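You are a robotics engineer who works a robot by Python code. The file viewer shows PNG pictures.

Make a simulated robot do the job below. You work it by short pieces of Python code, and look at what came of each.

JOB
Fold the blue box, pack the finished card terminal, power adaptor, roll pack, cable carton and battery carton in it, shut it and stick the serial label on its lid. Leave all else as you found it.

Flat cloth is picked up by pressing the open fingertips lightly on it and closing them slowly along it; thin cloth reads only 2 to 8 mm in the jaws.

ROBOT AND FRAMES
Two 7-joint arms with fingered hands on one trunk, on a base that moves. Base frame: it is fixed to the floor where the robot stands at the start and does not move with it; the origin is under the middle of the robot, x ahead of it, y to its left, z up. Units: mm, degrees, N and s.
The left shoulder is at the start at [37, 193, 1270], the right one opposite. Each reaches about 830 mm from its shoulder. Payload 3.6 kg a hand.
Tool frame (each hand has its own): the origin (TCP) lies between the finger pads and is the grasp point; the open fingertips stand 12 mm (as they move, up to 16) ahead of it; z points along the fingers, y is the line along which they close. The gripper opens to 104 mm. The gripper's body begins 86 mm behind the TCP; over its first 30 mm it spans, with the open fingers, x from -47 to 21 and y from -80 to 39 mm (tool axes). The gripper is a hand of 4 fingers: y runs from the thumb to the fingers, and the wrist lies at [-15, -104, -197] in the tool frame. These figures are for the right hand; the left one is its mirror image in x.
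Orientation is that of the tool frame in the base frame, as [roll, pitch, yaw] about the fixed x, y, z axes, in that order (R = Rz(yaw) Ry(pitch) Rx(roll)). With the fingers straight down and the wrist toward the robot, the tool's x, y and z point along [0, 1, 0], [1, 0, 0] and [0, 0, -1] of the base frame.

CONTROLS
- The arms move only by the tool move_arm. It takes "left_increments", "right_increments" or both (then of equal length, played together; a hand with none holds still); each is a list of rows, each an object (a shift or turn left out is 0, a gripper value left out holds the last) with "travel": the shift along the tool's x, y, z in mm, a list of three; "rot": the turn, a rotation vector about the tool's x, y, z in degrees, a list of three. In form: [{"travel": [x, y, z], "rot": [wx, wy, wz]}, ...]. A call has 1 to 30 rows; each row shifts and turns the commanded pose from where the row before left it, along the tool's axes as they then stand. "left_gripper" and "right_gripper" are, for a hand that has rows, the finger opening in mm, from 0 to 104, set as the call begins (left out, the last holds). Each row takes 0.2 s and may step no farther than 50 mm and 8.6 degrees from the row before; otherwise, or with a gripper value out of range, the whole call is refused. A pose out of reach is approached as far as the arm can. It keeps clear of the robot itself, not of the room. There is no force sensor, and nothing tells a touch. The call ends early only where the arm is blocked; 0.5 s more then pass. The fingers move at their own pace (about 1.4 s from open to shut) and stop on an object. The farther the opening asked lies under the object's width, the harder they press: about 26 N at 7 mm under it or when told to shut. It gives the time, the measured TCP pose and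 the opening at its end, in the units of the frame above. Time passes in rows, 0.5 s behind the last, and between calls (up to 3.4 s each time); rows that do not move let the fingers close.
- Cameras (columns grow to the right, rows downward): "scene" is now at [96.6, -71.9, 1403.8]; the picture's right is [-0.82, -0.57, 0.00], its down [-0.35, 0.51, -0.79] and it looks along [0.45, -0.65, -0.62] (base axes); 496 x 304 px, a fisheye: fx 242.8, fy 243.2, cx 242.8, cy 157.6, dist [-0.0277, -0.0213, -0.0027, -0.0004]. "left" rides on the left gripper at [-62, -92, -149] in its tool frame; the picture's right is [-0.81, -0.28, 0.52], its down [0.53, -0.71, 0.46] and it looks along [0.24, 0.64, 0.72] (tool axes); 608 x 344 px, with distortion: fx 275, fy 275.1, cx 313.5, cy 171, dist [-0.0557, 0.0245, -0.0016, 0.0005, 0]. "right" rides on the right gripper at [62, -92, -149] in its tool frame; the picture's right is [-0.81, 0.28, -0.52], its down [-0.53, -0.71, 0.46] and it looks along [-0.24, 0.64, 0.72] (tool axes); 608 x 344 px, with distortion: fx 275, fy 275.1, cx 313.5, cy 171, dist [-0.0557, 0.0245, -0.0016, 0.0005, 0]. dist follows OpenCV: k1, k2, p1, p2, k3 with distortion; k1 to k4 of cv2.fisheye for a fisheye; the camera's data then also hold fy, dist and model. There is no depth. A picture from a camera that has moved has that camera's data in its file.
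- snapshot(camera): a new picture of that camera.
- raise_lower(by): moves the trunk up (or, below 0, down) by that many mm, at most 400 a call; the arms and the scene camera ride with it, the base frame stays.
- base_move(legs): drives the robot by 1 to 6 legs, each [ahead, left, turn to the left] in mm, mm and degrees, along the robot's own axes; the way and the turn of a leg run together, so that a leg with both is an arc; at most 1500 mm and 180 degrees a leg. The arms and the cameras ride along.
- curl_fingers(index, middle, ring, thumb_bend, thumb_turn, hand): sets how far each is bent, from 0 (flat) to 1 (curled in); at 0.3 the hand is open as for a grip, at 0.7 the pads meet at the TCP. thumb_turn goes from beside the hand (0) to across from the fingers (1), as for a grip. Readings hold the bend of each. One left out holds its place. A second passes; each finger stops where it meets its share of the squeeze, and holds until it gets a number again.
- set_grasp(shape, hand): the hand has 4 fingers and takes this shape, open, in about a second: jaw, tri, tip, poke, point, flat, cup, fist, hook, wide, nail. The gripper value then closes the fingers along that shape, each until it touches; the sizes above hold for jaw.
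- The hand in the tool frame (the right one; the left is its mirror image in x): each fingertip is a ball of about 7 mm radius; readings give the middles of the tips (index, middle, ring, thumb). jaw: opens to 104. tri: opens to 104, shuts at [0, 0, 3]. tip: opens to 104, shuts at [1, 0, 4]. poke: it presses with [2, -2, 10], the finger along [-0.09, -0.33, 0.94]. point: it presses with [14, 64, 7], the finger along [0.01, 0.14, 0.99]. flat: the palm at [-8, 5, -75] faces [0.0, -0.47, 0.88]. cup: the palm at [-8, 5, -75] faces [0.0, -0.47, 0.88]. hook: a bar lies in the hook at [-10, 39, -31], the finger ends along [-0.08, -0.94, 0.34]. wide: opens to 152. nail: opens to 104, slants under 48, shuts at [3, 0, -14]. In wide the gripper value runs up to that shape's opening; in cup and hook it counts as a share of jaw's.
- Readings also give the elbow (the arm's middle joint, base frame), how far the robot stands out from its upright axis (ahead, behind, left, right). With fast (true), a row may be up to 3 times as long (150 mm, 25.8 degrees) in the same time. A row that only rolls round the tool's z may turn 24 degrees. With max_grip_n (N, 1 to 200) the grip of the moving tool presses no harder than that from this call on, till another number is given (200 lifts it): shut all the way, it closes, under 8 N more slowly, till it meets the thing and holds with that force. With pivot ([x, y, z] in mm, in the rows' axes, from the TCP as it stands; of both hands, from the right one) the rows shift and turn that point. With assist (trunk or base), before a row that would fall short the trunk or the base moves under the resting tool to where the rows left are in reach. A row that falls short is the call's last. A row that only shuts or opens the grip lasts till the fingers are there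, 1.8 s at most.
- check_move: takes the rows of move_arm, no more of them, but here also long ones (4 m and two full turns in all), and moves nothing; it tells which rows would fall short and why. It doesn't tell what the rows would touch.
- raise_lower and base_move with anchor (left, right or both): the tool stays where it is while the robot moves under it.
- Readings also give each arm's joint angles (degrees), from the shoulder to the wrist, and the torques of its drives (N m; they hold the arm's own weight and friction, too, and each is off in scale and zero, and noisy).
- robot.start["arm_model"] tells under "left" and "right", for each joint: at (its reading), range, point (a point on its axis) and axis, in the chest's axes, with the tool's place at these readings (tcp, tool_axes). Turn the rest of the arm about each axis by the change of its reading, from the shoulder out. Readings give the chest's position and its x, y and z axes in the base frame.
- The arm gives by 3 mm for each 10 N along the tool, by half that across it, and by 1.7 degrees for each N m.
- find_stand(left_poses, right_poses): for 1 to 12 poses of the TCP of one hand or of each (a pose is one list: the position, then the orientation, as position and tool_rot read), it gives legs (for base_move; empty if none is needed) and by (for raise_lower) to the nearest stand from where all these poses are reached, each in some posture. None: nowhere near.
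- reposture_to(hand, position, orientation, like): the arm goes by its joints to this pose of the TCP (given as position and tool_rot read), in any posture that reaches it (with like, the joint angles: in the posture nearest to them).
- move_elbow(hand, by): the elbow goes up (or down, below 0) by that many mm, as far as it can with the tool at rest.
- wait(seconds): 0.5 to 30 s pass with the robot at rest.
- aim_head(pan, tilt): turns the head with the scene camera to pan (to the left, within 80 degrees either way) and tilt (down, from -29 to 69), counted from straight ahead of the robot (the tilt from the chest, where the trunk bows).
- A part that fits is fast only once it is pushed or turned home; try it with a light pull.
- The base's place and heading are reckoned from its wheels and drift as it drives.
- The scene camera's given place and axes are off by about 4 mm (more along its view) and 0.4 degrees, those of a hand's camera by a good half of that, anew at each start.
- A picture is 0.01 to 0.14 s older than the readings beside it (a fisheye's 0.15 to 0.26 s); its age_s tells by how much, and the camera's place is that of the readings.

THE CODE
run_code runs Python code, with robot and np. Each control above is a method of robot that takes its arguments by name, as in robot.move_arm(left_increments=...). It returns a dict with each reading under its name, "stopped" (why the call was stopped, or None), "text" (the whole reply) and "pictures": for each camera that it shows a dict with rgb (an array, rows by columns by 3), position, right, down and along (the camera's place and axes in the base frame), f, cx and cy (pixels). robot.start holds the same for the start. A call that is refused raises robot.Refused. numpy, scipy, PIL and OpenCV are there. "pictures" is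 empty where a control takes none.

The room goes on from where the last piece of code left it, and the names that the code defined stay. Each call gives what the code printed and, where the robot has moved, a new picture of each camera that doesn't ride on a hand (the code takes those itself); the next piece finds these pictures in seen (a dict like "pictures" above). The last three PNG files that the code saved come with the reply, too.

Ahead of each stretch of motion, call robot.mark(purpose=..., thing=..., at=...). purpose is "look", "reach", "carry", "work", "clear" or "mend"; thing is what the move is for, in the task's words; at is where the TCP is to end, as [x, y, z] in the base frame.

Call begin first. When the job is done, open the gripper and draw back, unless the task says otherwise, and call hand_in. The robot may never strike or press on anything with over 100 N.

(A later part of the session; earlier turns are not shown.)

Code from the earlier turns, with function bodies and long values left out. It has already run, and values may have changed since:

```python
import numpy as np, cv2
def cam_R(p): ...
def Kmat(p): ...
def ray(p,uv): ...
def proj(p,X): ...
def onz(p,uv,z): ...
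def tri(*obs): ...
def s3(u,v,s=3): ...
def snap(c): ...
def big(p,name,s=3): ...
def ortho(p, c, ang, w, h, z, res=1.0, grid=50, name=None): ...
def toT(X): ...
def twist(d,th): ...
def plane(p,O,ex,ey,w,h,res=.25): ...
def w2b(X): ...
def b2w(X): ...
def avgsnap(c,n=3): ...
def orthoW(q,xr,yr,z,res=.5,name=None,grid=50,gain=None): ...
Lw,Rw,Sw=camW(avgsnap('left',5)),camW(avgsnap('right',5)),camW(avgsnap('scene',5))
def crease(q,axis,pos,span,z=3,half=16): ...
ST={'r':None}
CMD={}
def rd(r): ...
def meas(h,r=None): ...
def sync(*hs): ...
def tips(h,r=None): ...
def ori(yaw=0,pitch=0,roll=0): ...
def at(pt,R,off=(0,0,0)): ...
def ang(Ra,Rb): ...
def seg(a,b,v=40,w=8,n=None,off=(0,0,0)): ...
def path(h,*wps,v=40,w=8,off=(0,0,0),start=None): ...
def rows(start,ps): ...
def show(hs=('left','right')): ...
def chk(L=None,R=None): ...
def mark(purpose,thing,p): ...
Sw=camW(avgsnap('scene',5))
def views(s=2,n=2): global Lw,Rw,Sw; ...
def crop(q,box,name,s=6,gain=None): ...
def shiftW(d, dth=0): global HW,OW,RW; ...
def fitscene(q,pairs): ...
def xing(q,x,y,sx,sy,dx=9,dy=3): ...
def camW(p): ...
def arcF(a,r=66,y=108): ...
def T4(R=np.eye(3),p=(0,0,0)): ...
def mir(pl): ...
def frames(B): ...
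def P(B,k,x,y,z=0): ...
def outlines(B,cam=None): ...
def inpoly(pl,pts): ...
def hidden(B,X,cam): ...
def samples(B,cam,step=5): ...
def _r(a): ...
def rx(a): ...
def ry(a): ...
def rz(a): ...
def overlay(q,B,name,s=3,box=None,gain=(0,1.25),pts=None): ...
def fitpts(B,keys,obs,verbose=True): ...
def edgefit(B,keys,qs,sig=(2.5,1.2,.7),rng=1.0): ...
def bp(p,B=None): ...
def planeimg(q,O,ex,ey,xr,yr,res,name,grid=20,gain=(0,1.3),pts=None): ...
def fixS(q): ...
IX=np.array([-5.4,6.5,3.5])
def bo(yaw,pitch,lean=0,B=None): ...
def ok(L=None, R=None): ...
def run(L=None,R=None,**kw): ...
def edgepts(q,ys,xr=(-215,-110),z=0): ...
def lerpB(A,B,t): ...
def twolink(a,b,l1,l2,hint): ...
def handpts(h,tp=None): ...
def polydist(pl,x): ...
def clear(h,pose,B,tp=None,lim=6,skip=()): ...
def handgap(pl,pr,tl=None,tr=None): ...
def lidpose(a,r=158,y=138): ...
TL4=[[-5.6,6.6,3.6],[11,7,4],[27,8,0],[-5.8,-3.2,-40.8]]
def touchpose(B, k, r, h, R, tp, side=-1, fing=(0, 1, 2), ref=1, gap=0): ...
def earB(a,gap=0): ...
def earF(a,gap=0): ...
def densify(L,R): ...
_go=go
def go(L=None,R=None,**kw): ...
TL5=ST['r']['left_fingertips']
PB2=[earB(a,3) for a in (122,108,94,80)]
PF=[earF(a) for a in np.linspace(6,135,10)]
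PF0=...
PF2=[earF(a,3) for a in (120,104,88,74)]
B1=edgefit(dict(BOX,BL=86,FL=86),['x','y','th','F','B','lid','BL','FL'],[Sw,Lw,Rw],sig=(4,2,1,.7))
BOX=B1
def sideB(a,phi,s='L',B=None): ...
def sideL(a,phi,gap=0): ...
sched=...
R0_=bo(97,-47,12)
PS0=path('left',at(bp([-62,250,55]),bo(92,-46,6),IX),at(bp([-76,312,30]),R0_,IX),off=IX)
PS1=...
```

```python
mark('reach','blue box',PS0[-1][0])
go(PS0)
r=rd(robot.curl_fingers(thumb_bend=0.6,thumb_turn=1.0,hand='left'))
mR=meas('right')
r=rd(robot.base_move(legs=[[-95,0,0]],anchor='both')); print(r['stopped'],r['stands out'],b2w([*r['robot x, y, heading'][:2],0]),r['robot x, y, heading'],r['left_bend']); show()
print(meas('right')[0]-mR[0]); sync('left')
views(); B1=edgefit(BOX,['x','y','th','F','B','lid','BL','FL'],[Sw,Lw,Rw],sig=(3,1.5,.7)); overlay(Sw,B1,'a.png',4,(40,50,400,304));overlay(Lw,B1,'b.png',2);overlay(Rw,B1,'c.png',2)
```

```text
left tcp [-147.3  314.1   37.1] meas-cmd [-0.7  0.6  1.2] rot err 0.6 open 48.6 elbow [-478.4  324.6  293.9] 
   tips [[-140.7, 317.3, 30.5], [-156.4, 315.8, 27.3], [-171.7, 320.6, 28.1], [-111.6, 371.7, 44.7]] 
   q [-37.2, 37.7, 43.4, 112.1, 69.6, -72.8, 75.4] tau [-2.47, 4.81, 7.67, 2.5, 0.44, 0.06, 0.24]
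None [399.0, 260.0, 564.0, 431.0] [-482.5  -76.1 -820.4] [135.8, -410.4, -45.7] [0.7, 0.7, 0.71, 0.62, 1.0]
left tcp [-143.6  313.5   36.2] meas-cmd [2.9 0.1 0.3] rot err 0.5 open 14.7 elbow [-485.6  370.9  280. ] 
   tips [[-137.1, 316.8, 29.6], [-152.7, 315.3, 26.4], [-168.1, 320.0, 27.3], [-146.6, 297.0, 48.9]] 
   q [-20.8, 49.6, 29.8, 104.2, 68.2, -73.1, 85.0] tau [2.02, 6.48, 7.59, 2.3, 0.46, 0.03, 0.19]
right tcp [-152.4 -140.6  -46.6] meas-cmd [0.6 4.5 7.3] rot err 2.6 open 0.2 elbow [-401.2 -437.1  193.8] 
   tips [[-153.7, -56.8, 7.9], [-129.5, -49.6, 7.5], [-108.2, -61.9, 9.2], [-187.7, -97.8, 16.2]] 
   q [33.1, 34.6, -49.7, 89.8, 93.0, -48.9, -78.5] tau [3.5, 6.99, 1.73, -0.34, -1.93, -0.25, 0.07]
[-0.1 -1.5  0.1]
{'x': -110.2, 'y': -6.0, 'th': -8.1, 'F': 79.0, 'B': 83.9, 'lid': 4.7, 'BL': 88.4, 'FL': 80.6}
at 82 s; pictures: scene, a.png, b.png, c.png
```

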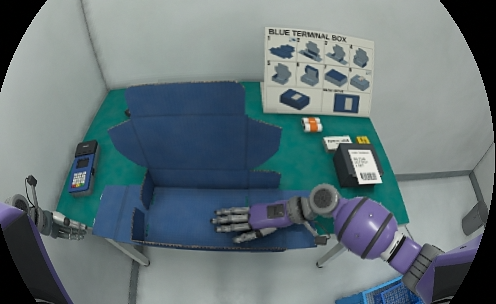

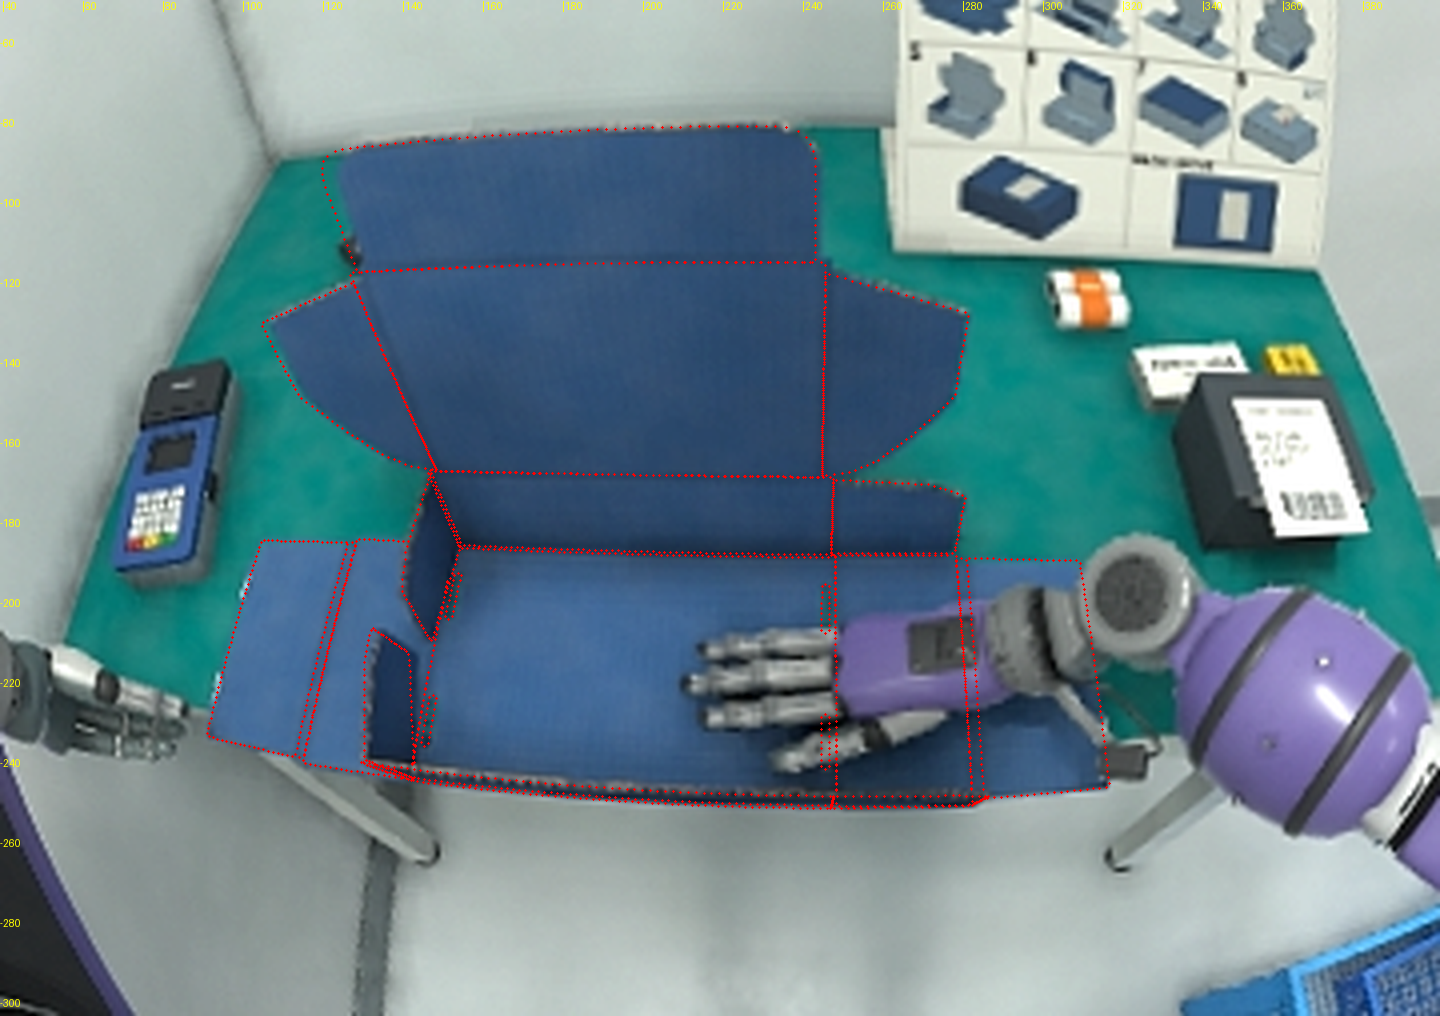

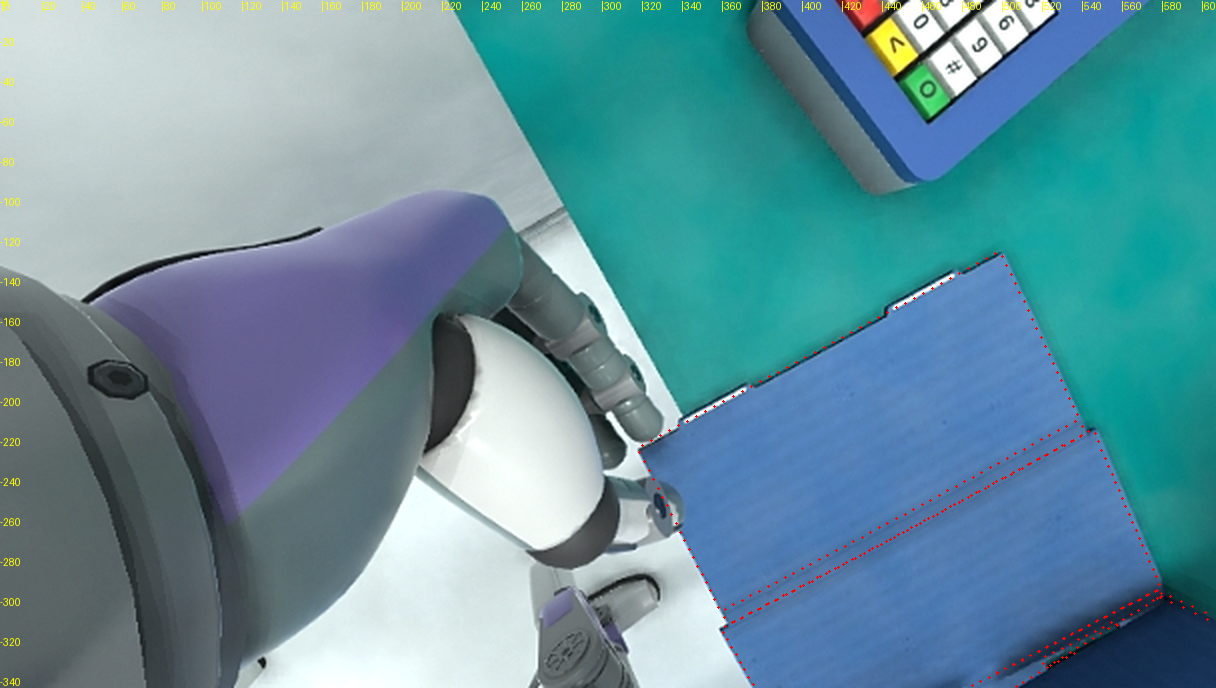

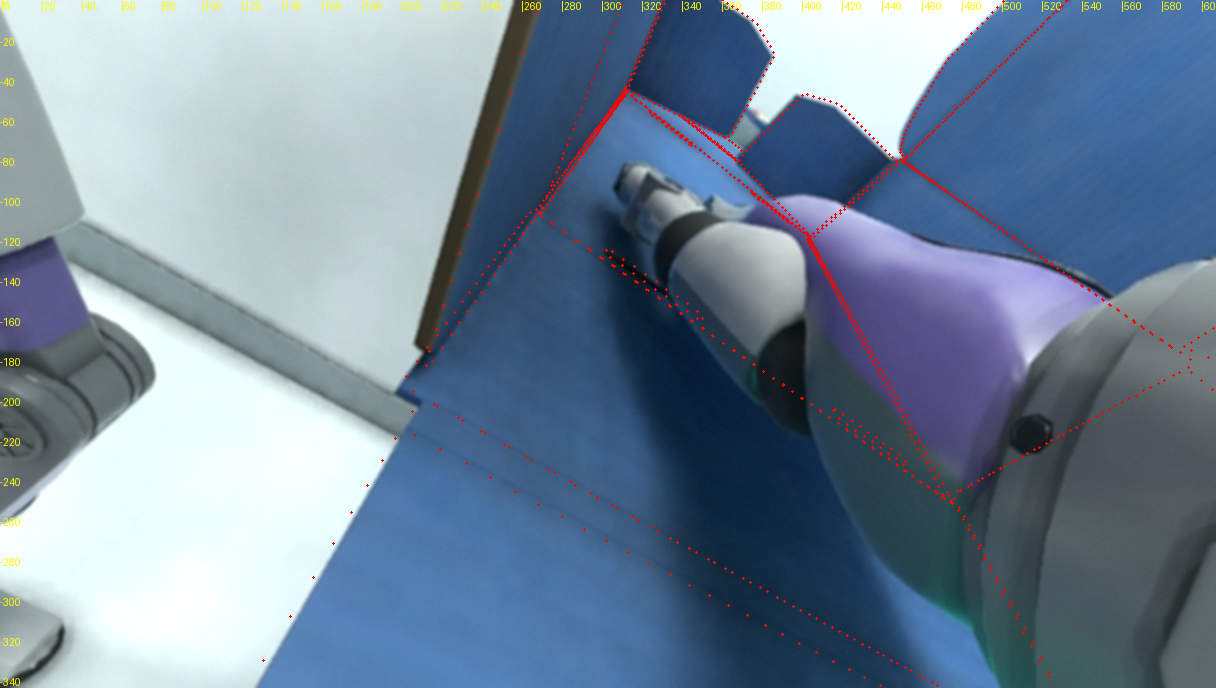

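```python
BOX=B1
def wb(X,B=None): B=B or BOX; return (np.array(X)-[B['x'],B['y'],0])@rz(B['th'])
print(wb(onz(Lw,[(320,180),(280,108),(338,207)],0)))
mark('work','blue box',sideL(90,20)[0])
r=rd(robot.curl_fingers(thumb_bend=1.0,hand='left')); print(r['left_bend'],r['left_fingertips'])
def sideL(a,phi,gap=0):
    u=a+max(phi-18,0)
    yaw=np.interp(u,[0,60,160,252],[96,90,85,78]); lean=np.interp(u,[0,40,252],[12,8,0]); slant=np.interp(phi,[0,70,100,135,160,180],[62,62,43,16,-5,-19])
    return touchpose(sideB(a,phi),'IL',np.interp(phi,[0,150,180],[58,58,60]),np.interp(u,[8,45],[55,15]),bo(yaw,15-slant,lean),TL4,ref=1,gap=gap)
R0_=bo(97,-47,12)
PS1=[at(bp(p_),R0_,IX) for p_ in ([-76,320,8],[-75,315,-10],[-74.5,302,-15],[-74,291,-14],[-74,287,-3],[-73,285,9],[-67,282,19])]
print(ok(PS1+[sideL(*x) for x in sched]))
run(PS1+[sideL(*x) for x in sched[1:3]])
views(); B1=edgefit(sideB(27,12),['x','y','th','OL','SL','IL'],[Sw,Lw,Rw],sig=(3,1.5,.7)); overlay(Sw,B1,'a.png',4,(40,50,400,304));overlay(Lw,B1,'b.png',2);overlay(Rw,B1,'c.png',2)
```

```text
[[-63.6 329.6   0. ]
 [-64.2 392.7   0. ]
 [-61.3 303.6   0. ]]
[0.57, 0.7, 0.71, 0.83, 1.0] [[-5.4, 22.1, 5.7], [11.0, 6.7, 4.0], [26.0, 6.5, -1.9], [-6.3, 17.8, -10.6]]
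left hand would fall short: row 26, 27, 28, 29 (row 26: joint 6, 7 at its end (1 is at the shoulder); short by 8.0 mm and 7.0 degrees; another posture of the arm reaches the last pose; with assist the robot looks for a place from which the rows are in reach) rows [np.int64(0), np.int64(1), np.int64(2), np.int64(3), np.int64(4), np.int64(5), np.int64(6), np.int64(7), np.int64(8), np.int64(9), np.int64(10), np.int64(11), np.int64(12), np.int64(13), np.int64(14), np.int64(15), np.int64(16), np.int64(17), np.int64(18), np.int64(19), np.int64(20), np.int64(21), np.int64(22), np.int64(23), np.int64(24), np.int64(25), np.int64(26), np.int64(27), np.int64(28)]
False
left tcp [-99.2 256.3  80.5] meas-cmd [-1.1 -0.   0.5] rot err 0.2 open 3.6 elbow [-427.8  380.1  288.8] 
   tips [[-89.0, 267.6, 59.9], [-108.0, 260.2, 70.4], [-123.8, 264.2, 72.9], [-90.8, 278.9, 75.0]] 
   q [-6.4, 56.5, 18.6, 109.7, 67.3, -82.1, 98.2] tau [5.85, 7.46, 8.38, 2.43, 0.59, 0.12, 0.15]
{'x': -98.1, 'y': -16.6, 'th': -14.1, 'OL': 23.1, 'SL': 5.4, 'IL': 12.6}
at 86 s; pictures: scene, a.png, b.png, c.png
```

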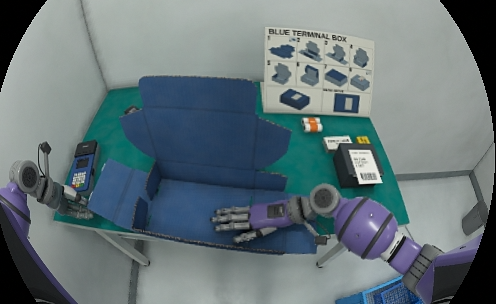

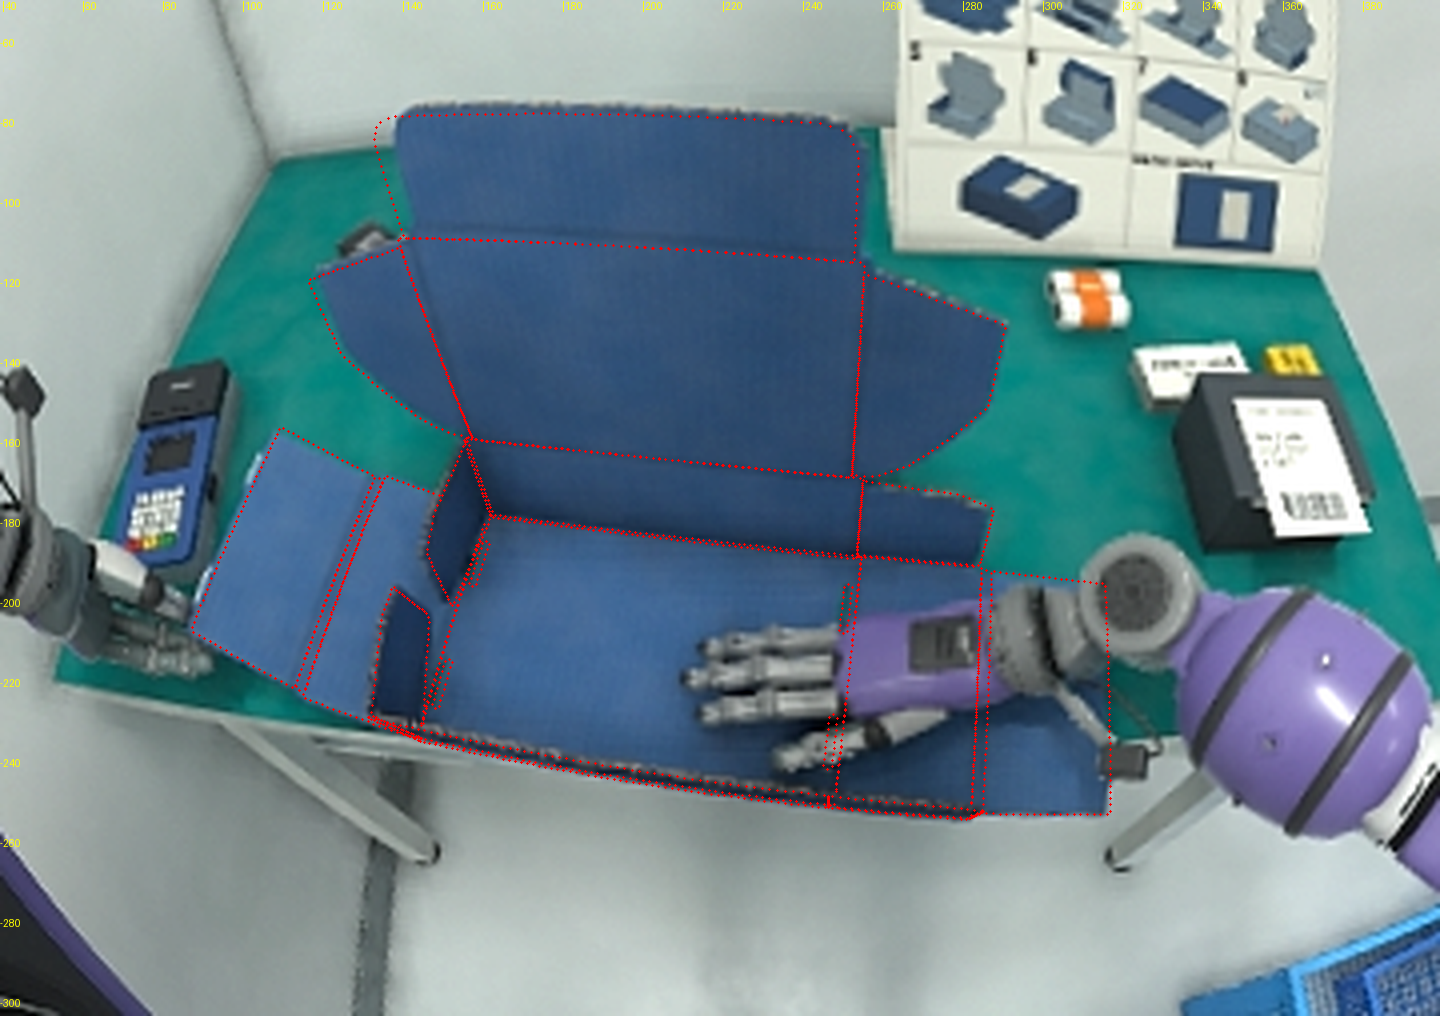

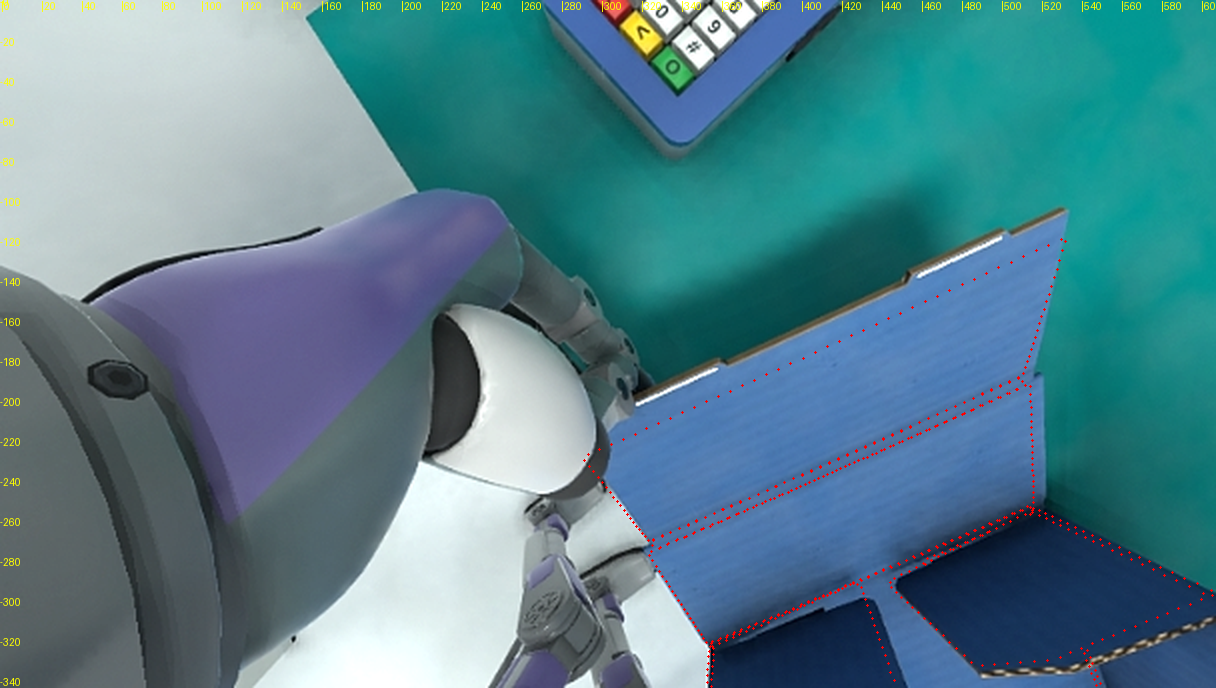

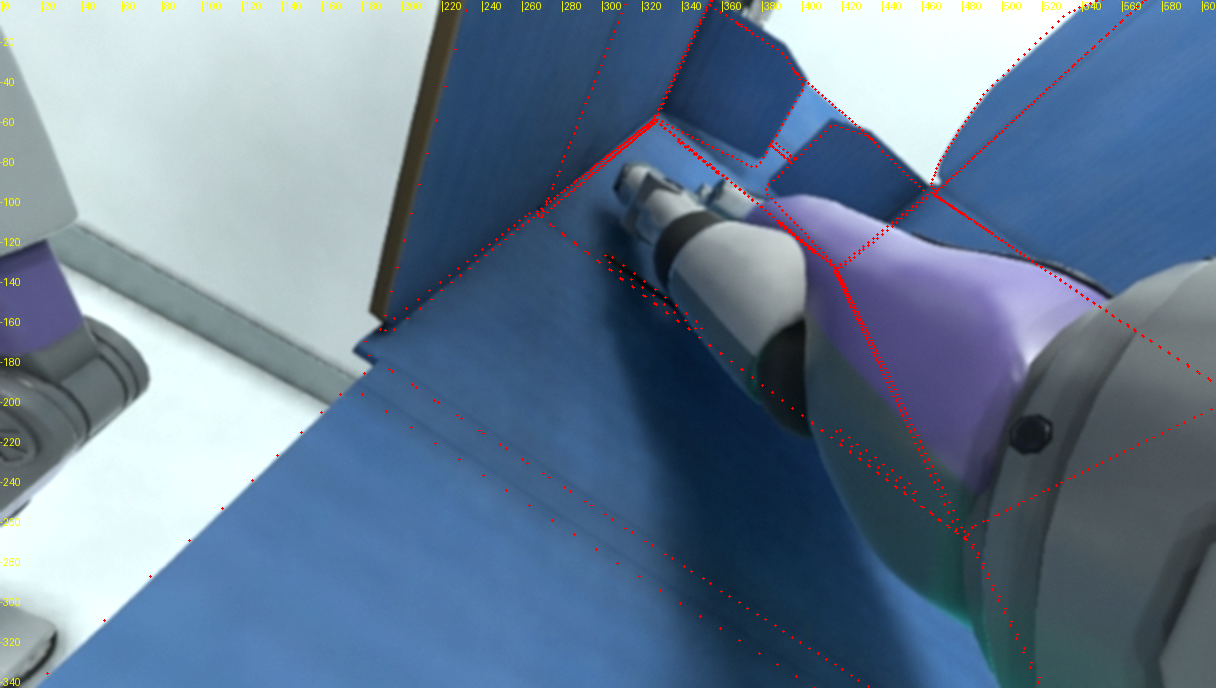

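```python
BOX.update(x=-98.1,y=-16.6,th=-14.1)
IPK=np.array([-6,-10,-18.]); k0=wb(CMD['left'][0]+CMD['left'][1]@IPK); print(k0)
Rk=bo(92,-47,4)
pts=[[k0[0]+2,k0[1]-12,k0[2]+3],[k0[0]+7,248,106],[k0[0]+14,236,114],[k0[0]+22,227,119]]
PL=[at(bp(p_),Rk,IPK) for p_ in pts]
mark('work','blue box',PL[-1][0])
run(PL)
views(n=1); B1=edgefit(sideB(46,18),['x','y','th','OL','SL','IL'],[Sw,Lw,Rw],sig=(4,2,1)); overlay(Sw,B1,'a.png',4,(40,50,400,304));overlay(Lw,B1,'b.png',2);overlay(Rw,B1,'c.png',2); print(wb(tips('left'),B1))
```

```text
[-64.9 271.6 100.3]
left tcp [-92.8 209.1  97.4] meas-cmd [-2.5  0.3 -1.7] rot err 0.3 open 4.6 elbow [-380.3  380.2  294.9] 
   tips [[-83.3, 219.8, 75.9], [-102.6, 212.1, 87.7], [-116.7, 220.1, 92.2], [-80.1, 232.2, 90.4]] 
   q [9.1, 60.4, 3.6, 111.0, 70.1, -90.0, 102.0] tau [9.35, 7.07, 7.08, 2.15, 0.62, 0.06, 0.23]
{'x': -97.7, 'y': -16.6, 'th': -14.0, 'OL': 46.0, 'SL': 5.0, 'IL': 9.0}
[[-43.1 232.9  75.9]
 [-60.  220.7  87.7]
 [-75.6 225.1  92.2]
 [-43.  245.6  90.4]]
at 87 s; pictures: scene, a.png, b.png, c.png
```

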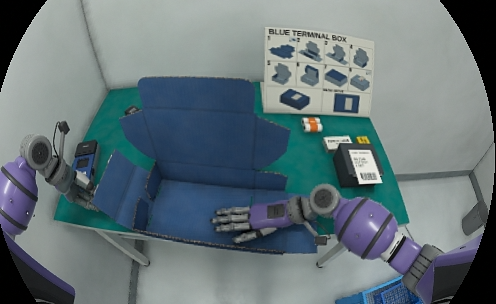

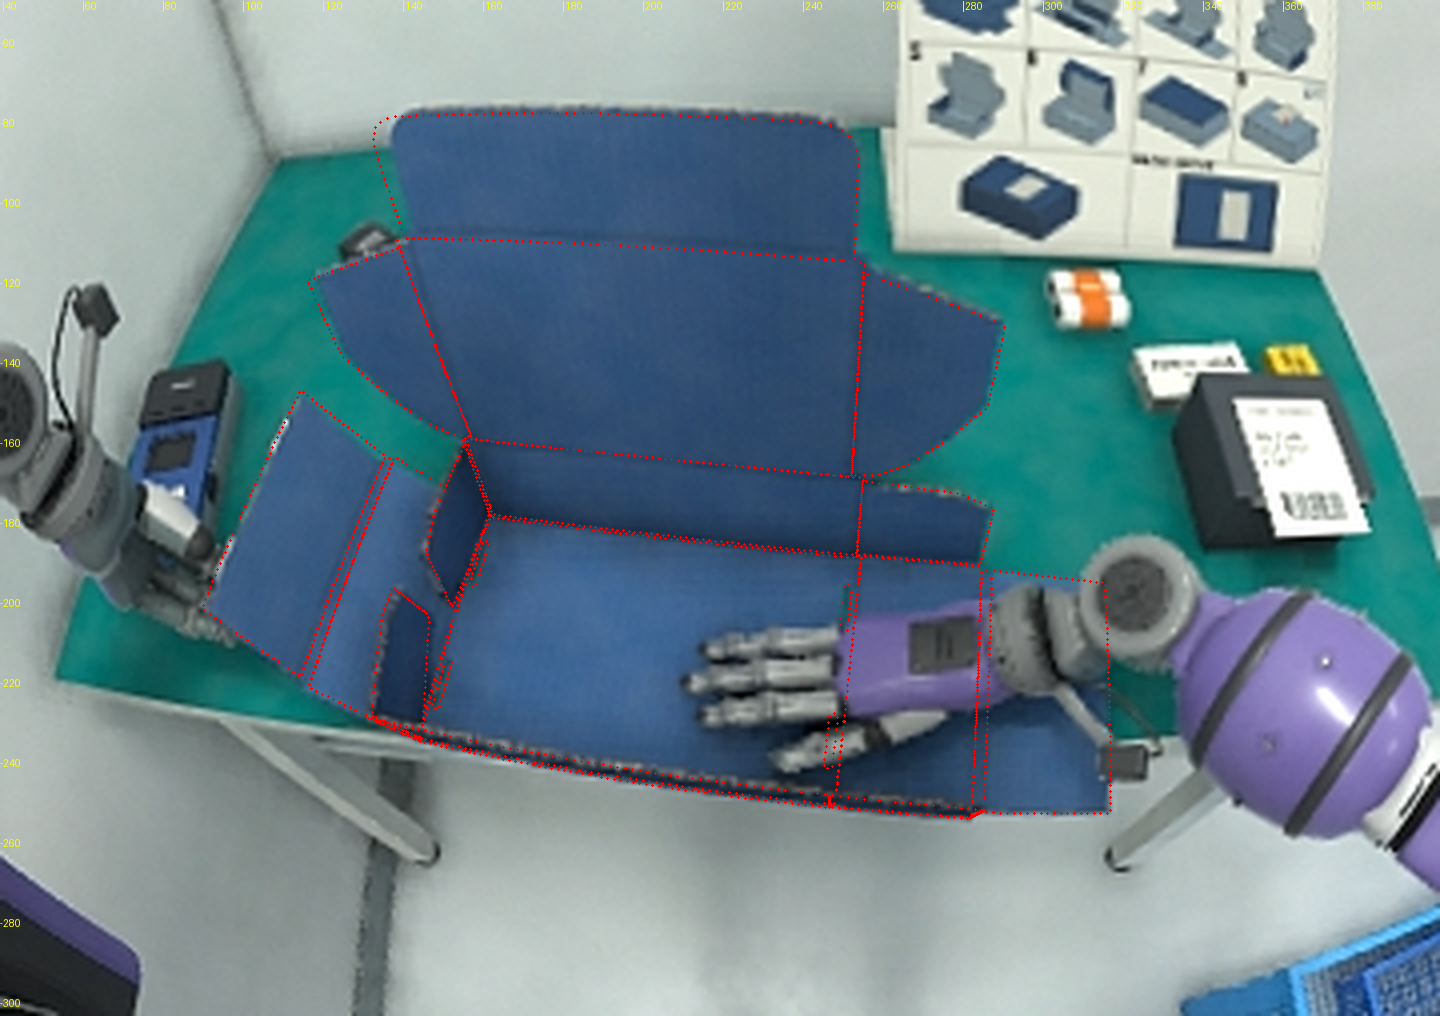

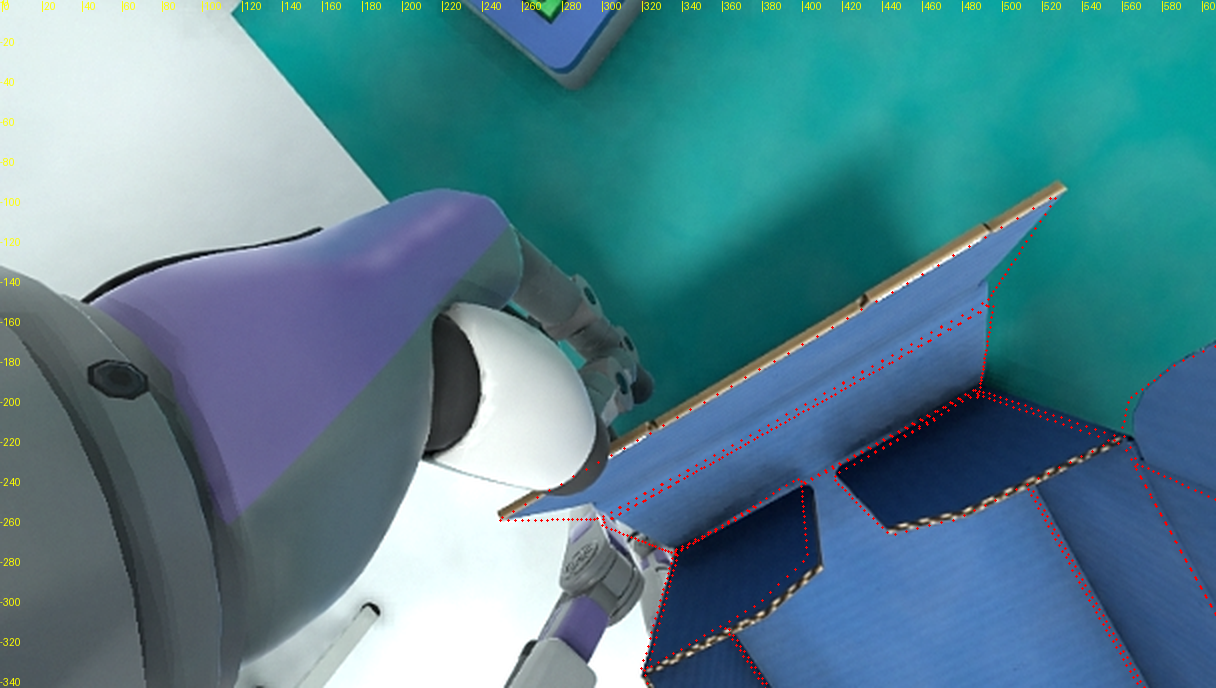

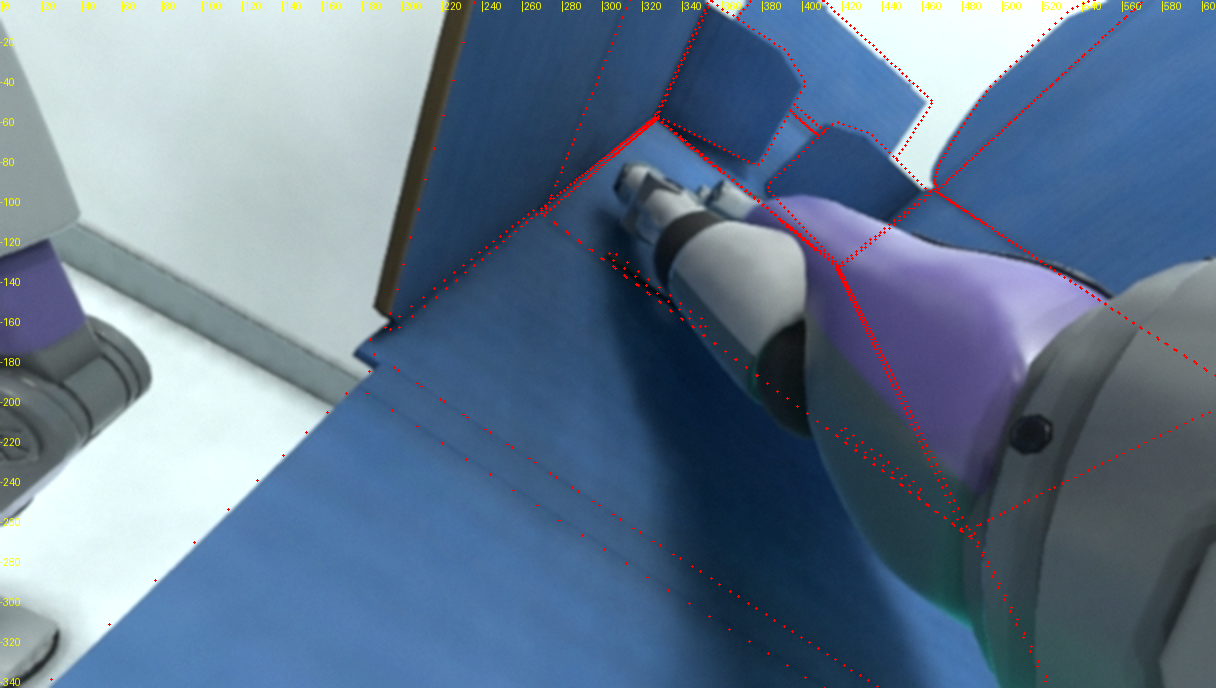

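```python
BOX=dict(B1)
r=rd(robot.set_grasp(shape='jaw',hand='left')); print(r['left_bend'],r['left_fingertips'])
views(n=1); B1=edgefit(sideB(72,14),['x','y','th','OL','SL','IL','FL','F'],[Sw,Lw,Rw],sig=(4,2,1)); overlay(Sw,B1,'a.png',4,(40,50,400,304));overlay(Lw,B1,'b.png',2);overlay(Rw,B1,'c.png',2); print(wb(tips('left'),B1))
```

```text
[0.31, 0.32, 0.33, 0.34, 0.98] [[-5.1, 58.3, 2.9], [11.5, 57.2, 3.9], [27.1, 56.0, 2.5], [-1.0, -50.7, 3.6]]
{'x': -98.9, 'y': -15.8, 'th': -13.4, 'OL': 63.6, 'SL': 9.4, 'IL': 23.0, 'FL': 80.2, 'F': 76.4}
[[-37.7 258.7  54.2]
 [-54.3 256.8  53.2]
 [-69.9 256.6  54. ]
 [-45.4 184.  133.4]]
at 89 s; pictures: scene, a.png, b.png, c.png
```

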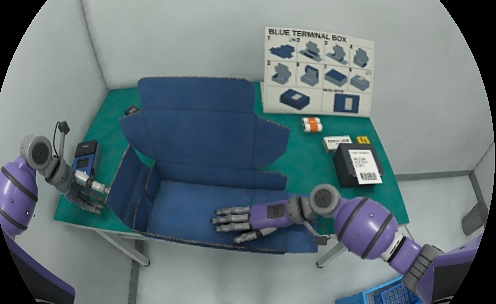

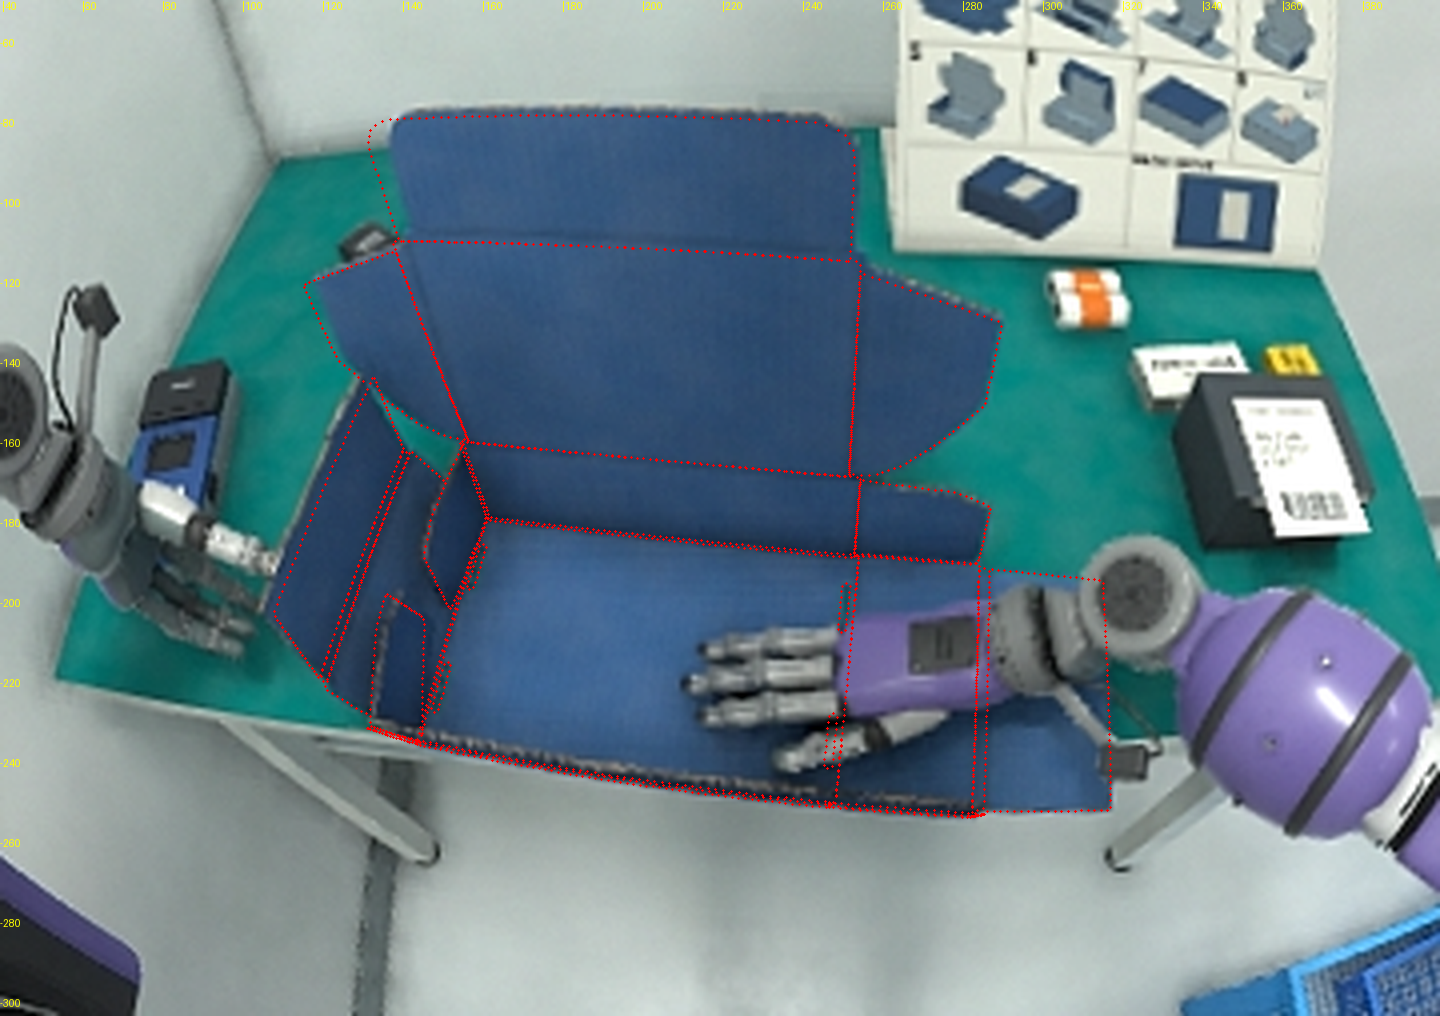

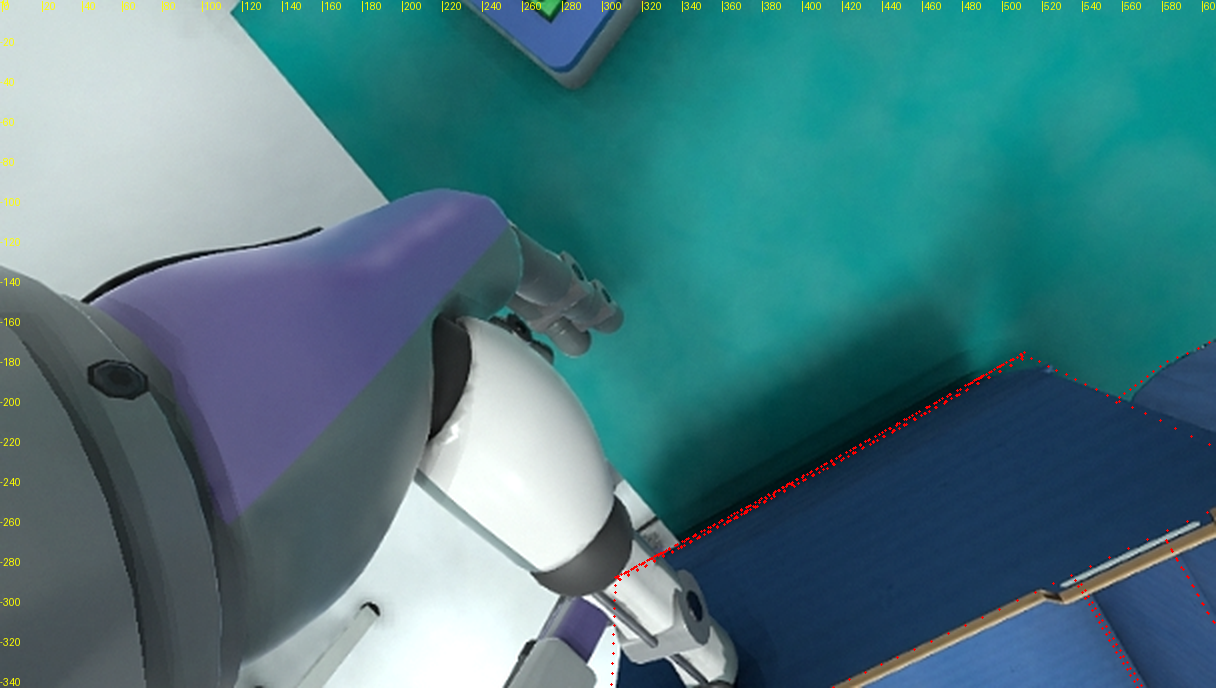

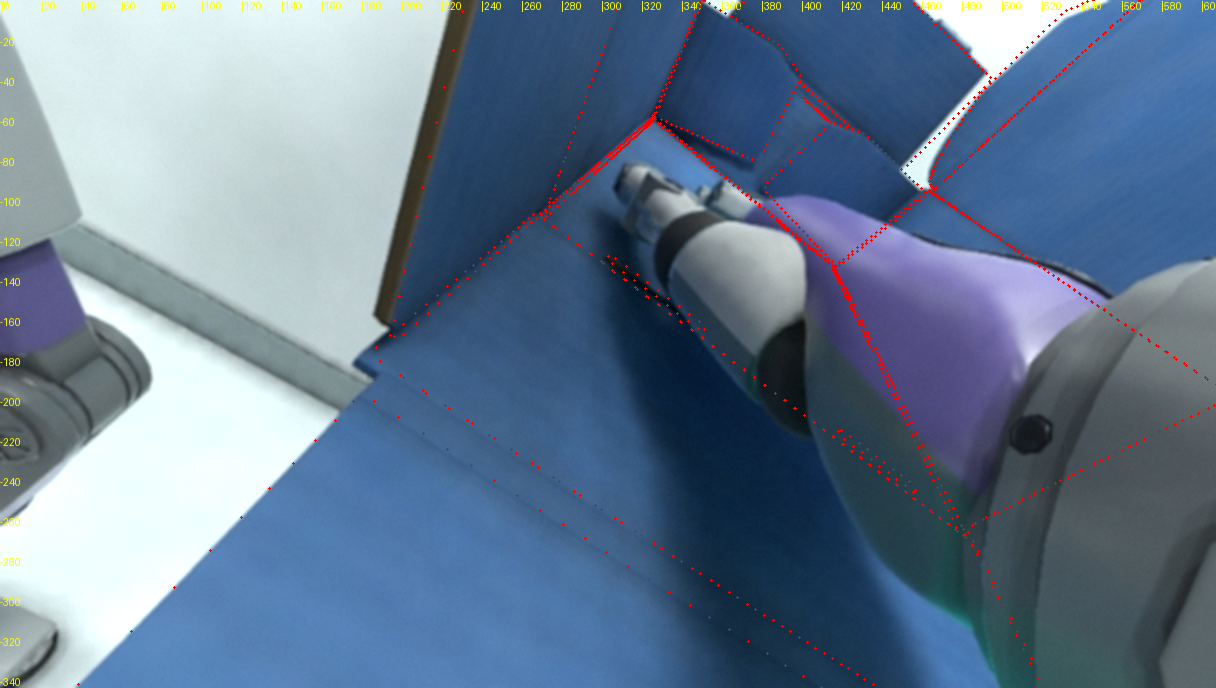

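```python
BOX=dict(B1,x=-98.2,y=-16.4,th=-13.8,F=78,FL=88)
JL=[[-6,59,3],[11,59,4],[28,60,0],[0,-59,2]]
def rollL(a,phi,gap=0):
    u=a+phi
    pitch=np.interp(phi,[25,60,90,120,140],[-45,-36,-25,-13,-8]); yaw=np.interp(u,[90,230],[91,86])
    return touchpose(sideB(a,phi),'IL',np.interp(u,[95,130,230],[58,60,60]),np.interp(u,[90,170],[45,14]),bo(yaw,pitch,np.interp(u,[90,230],[4,3])),JL,fing=(3,),ref=3,gap=gap)
sched=[(74,28),(82,28),(89,32),(90,46),(90,60),(90,74),(90,88),(90,102),(90,115),(90,127),(90,138)]
for a,phi in sched:
    p_=rollL(a,phi); print(a,phi,wb(p_[0]),clear('left',p_,dict(sideB(a,phi),BL=90,FL=90),JL,lim=8,skip=('thumbT',)),handgap(p_,meas('right'),JL)[0])
endp=(bp([-14,130,26]),bo(88,-3,2))
JS=[[-6,12,4],[11,12,4],[27,13,0],[0,-13,3]]
print(clear('left',endp,dict(sideB(90,180),BL=90,FL=90),JS,lim=8))
print(ok([rollL(*x) for x in sched]+[endp]))
```

```text
74 28 [-38.1 195.4 105.6] {} 224
82 28 [-34.8 175.1 107.2] {} 209
89 32 [-30.3 153.6 105.8] {} 190
90 46 [-24.3 139.7 100.8] {} 173
90 60 [-18.7 130.7  93. ] {} 157
90 74 [-13.1 125.1  84.4] {} 142
90 88 [-10.6 122.4  74.5] {} 129
90 102 [-10.4 123.1  64.4] {} 119
90 115 [-10.1 126.5  55.5] {} 113
90 127 [ -9.9 131.8  47. ] {} 112
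90 138 [ -9.6 138.5  39.6] {} 114
{'index2/OL': 6, 'indexT/FL': 3, 'indexT/IL': 7, 'indexT/OL': 0, 'middle2/FL': 8, 'middle2/OL': 5, 'middleT/FL': 4, 'middleT/IL': 8, 'middleT/OL': 1, 'ringT/FL': 5, 'ringT/OL': 2, 'thumb2/IL': 6, 'thumbT/FL': 5, 'thumbT/IL': 1, 'thumbT/OL': 8}
True
at 89 s; pictures: scene
```

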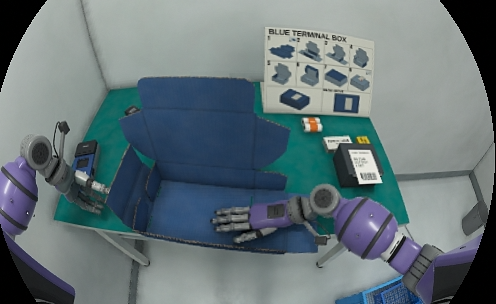

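```python
mark('work','blue box',rollL(90,88)[0])
run([rollL(*x) for x in sched[:7]])
views(); B1=edgefit(dict(sideB(88,88),FL=90),['x','y','th','OL','SL','IL','F','B','lid'],[Sw,Lw,Rw],sig=(3,1.5,.7)); overlay(Sw,B1,'a.png',6,(70,110,310,270));overlay(Lw,B1,'b.png',2);overlay(Rw,B1,'c.png',2); print(wb(tips('left'),B1))
```

```text
left tcp [-80.2 103.8  75.5] meas-cmd [-0.9 -1.3  1. ] rot err 0.4 open 95.3 elbow [-296.8  319.6  250.9] 
   tips [[-58.8, 150.8, 47.3], [-75.1, 155.5, 44.9], [-90.7, 161.4, 47.3], [-96.7, 54.7, 98.7]] 
   q [36.6, 48.3, -34.0, 120.7, 41.2, -106.8, 125.0] tau [10.84, 4.65, 6.58, 2.36, -0.36, -0.11, 0.29]
{'x': -98.5, 'y': -16.7, 'th': -13.4, 'OL': 85.9, 'SL': 44.4, 'IL': 45.8, 'F': 80.7, 'B': 83.9, 'lid': 3.2}
[[ -0.4 172.1  47.3]
 [-17.2 172.9  44.9]
 [-33.8 175.   47.3]
 [-14.9  69.9  98.7]]
at 94 s; pictures: scene, a.png, b.png, c.png
```

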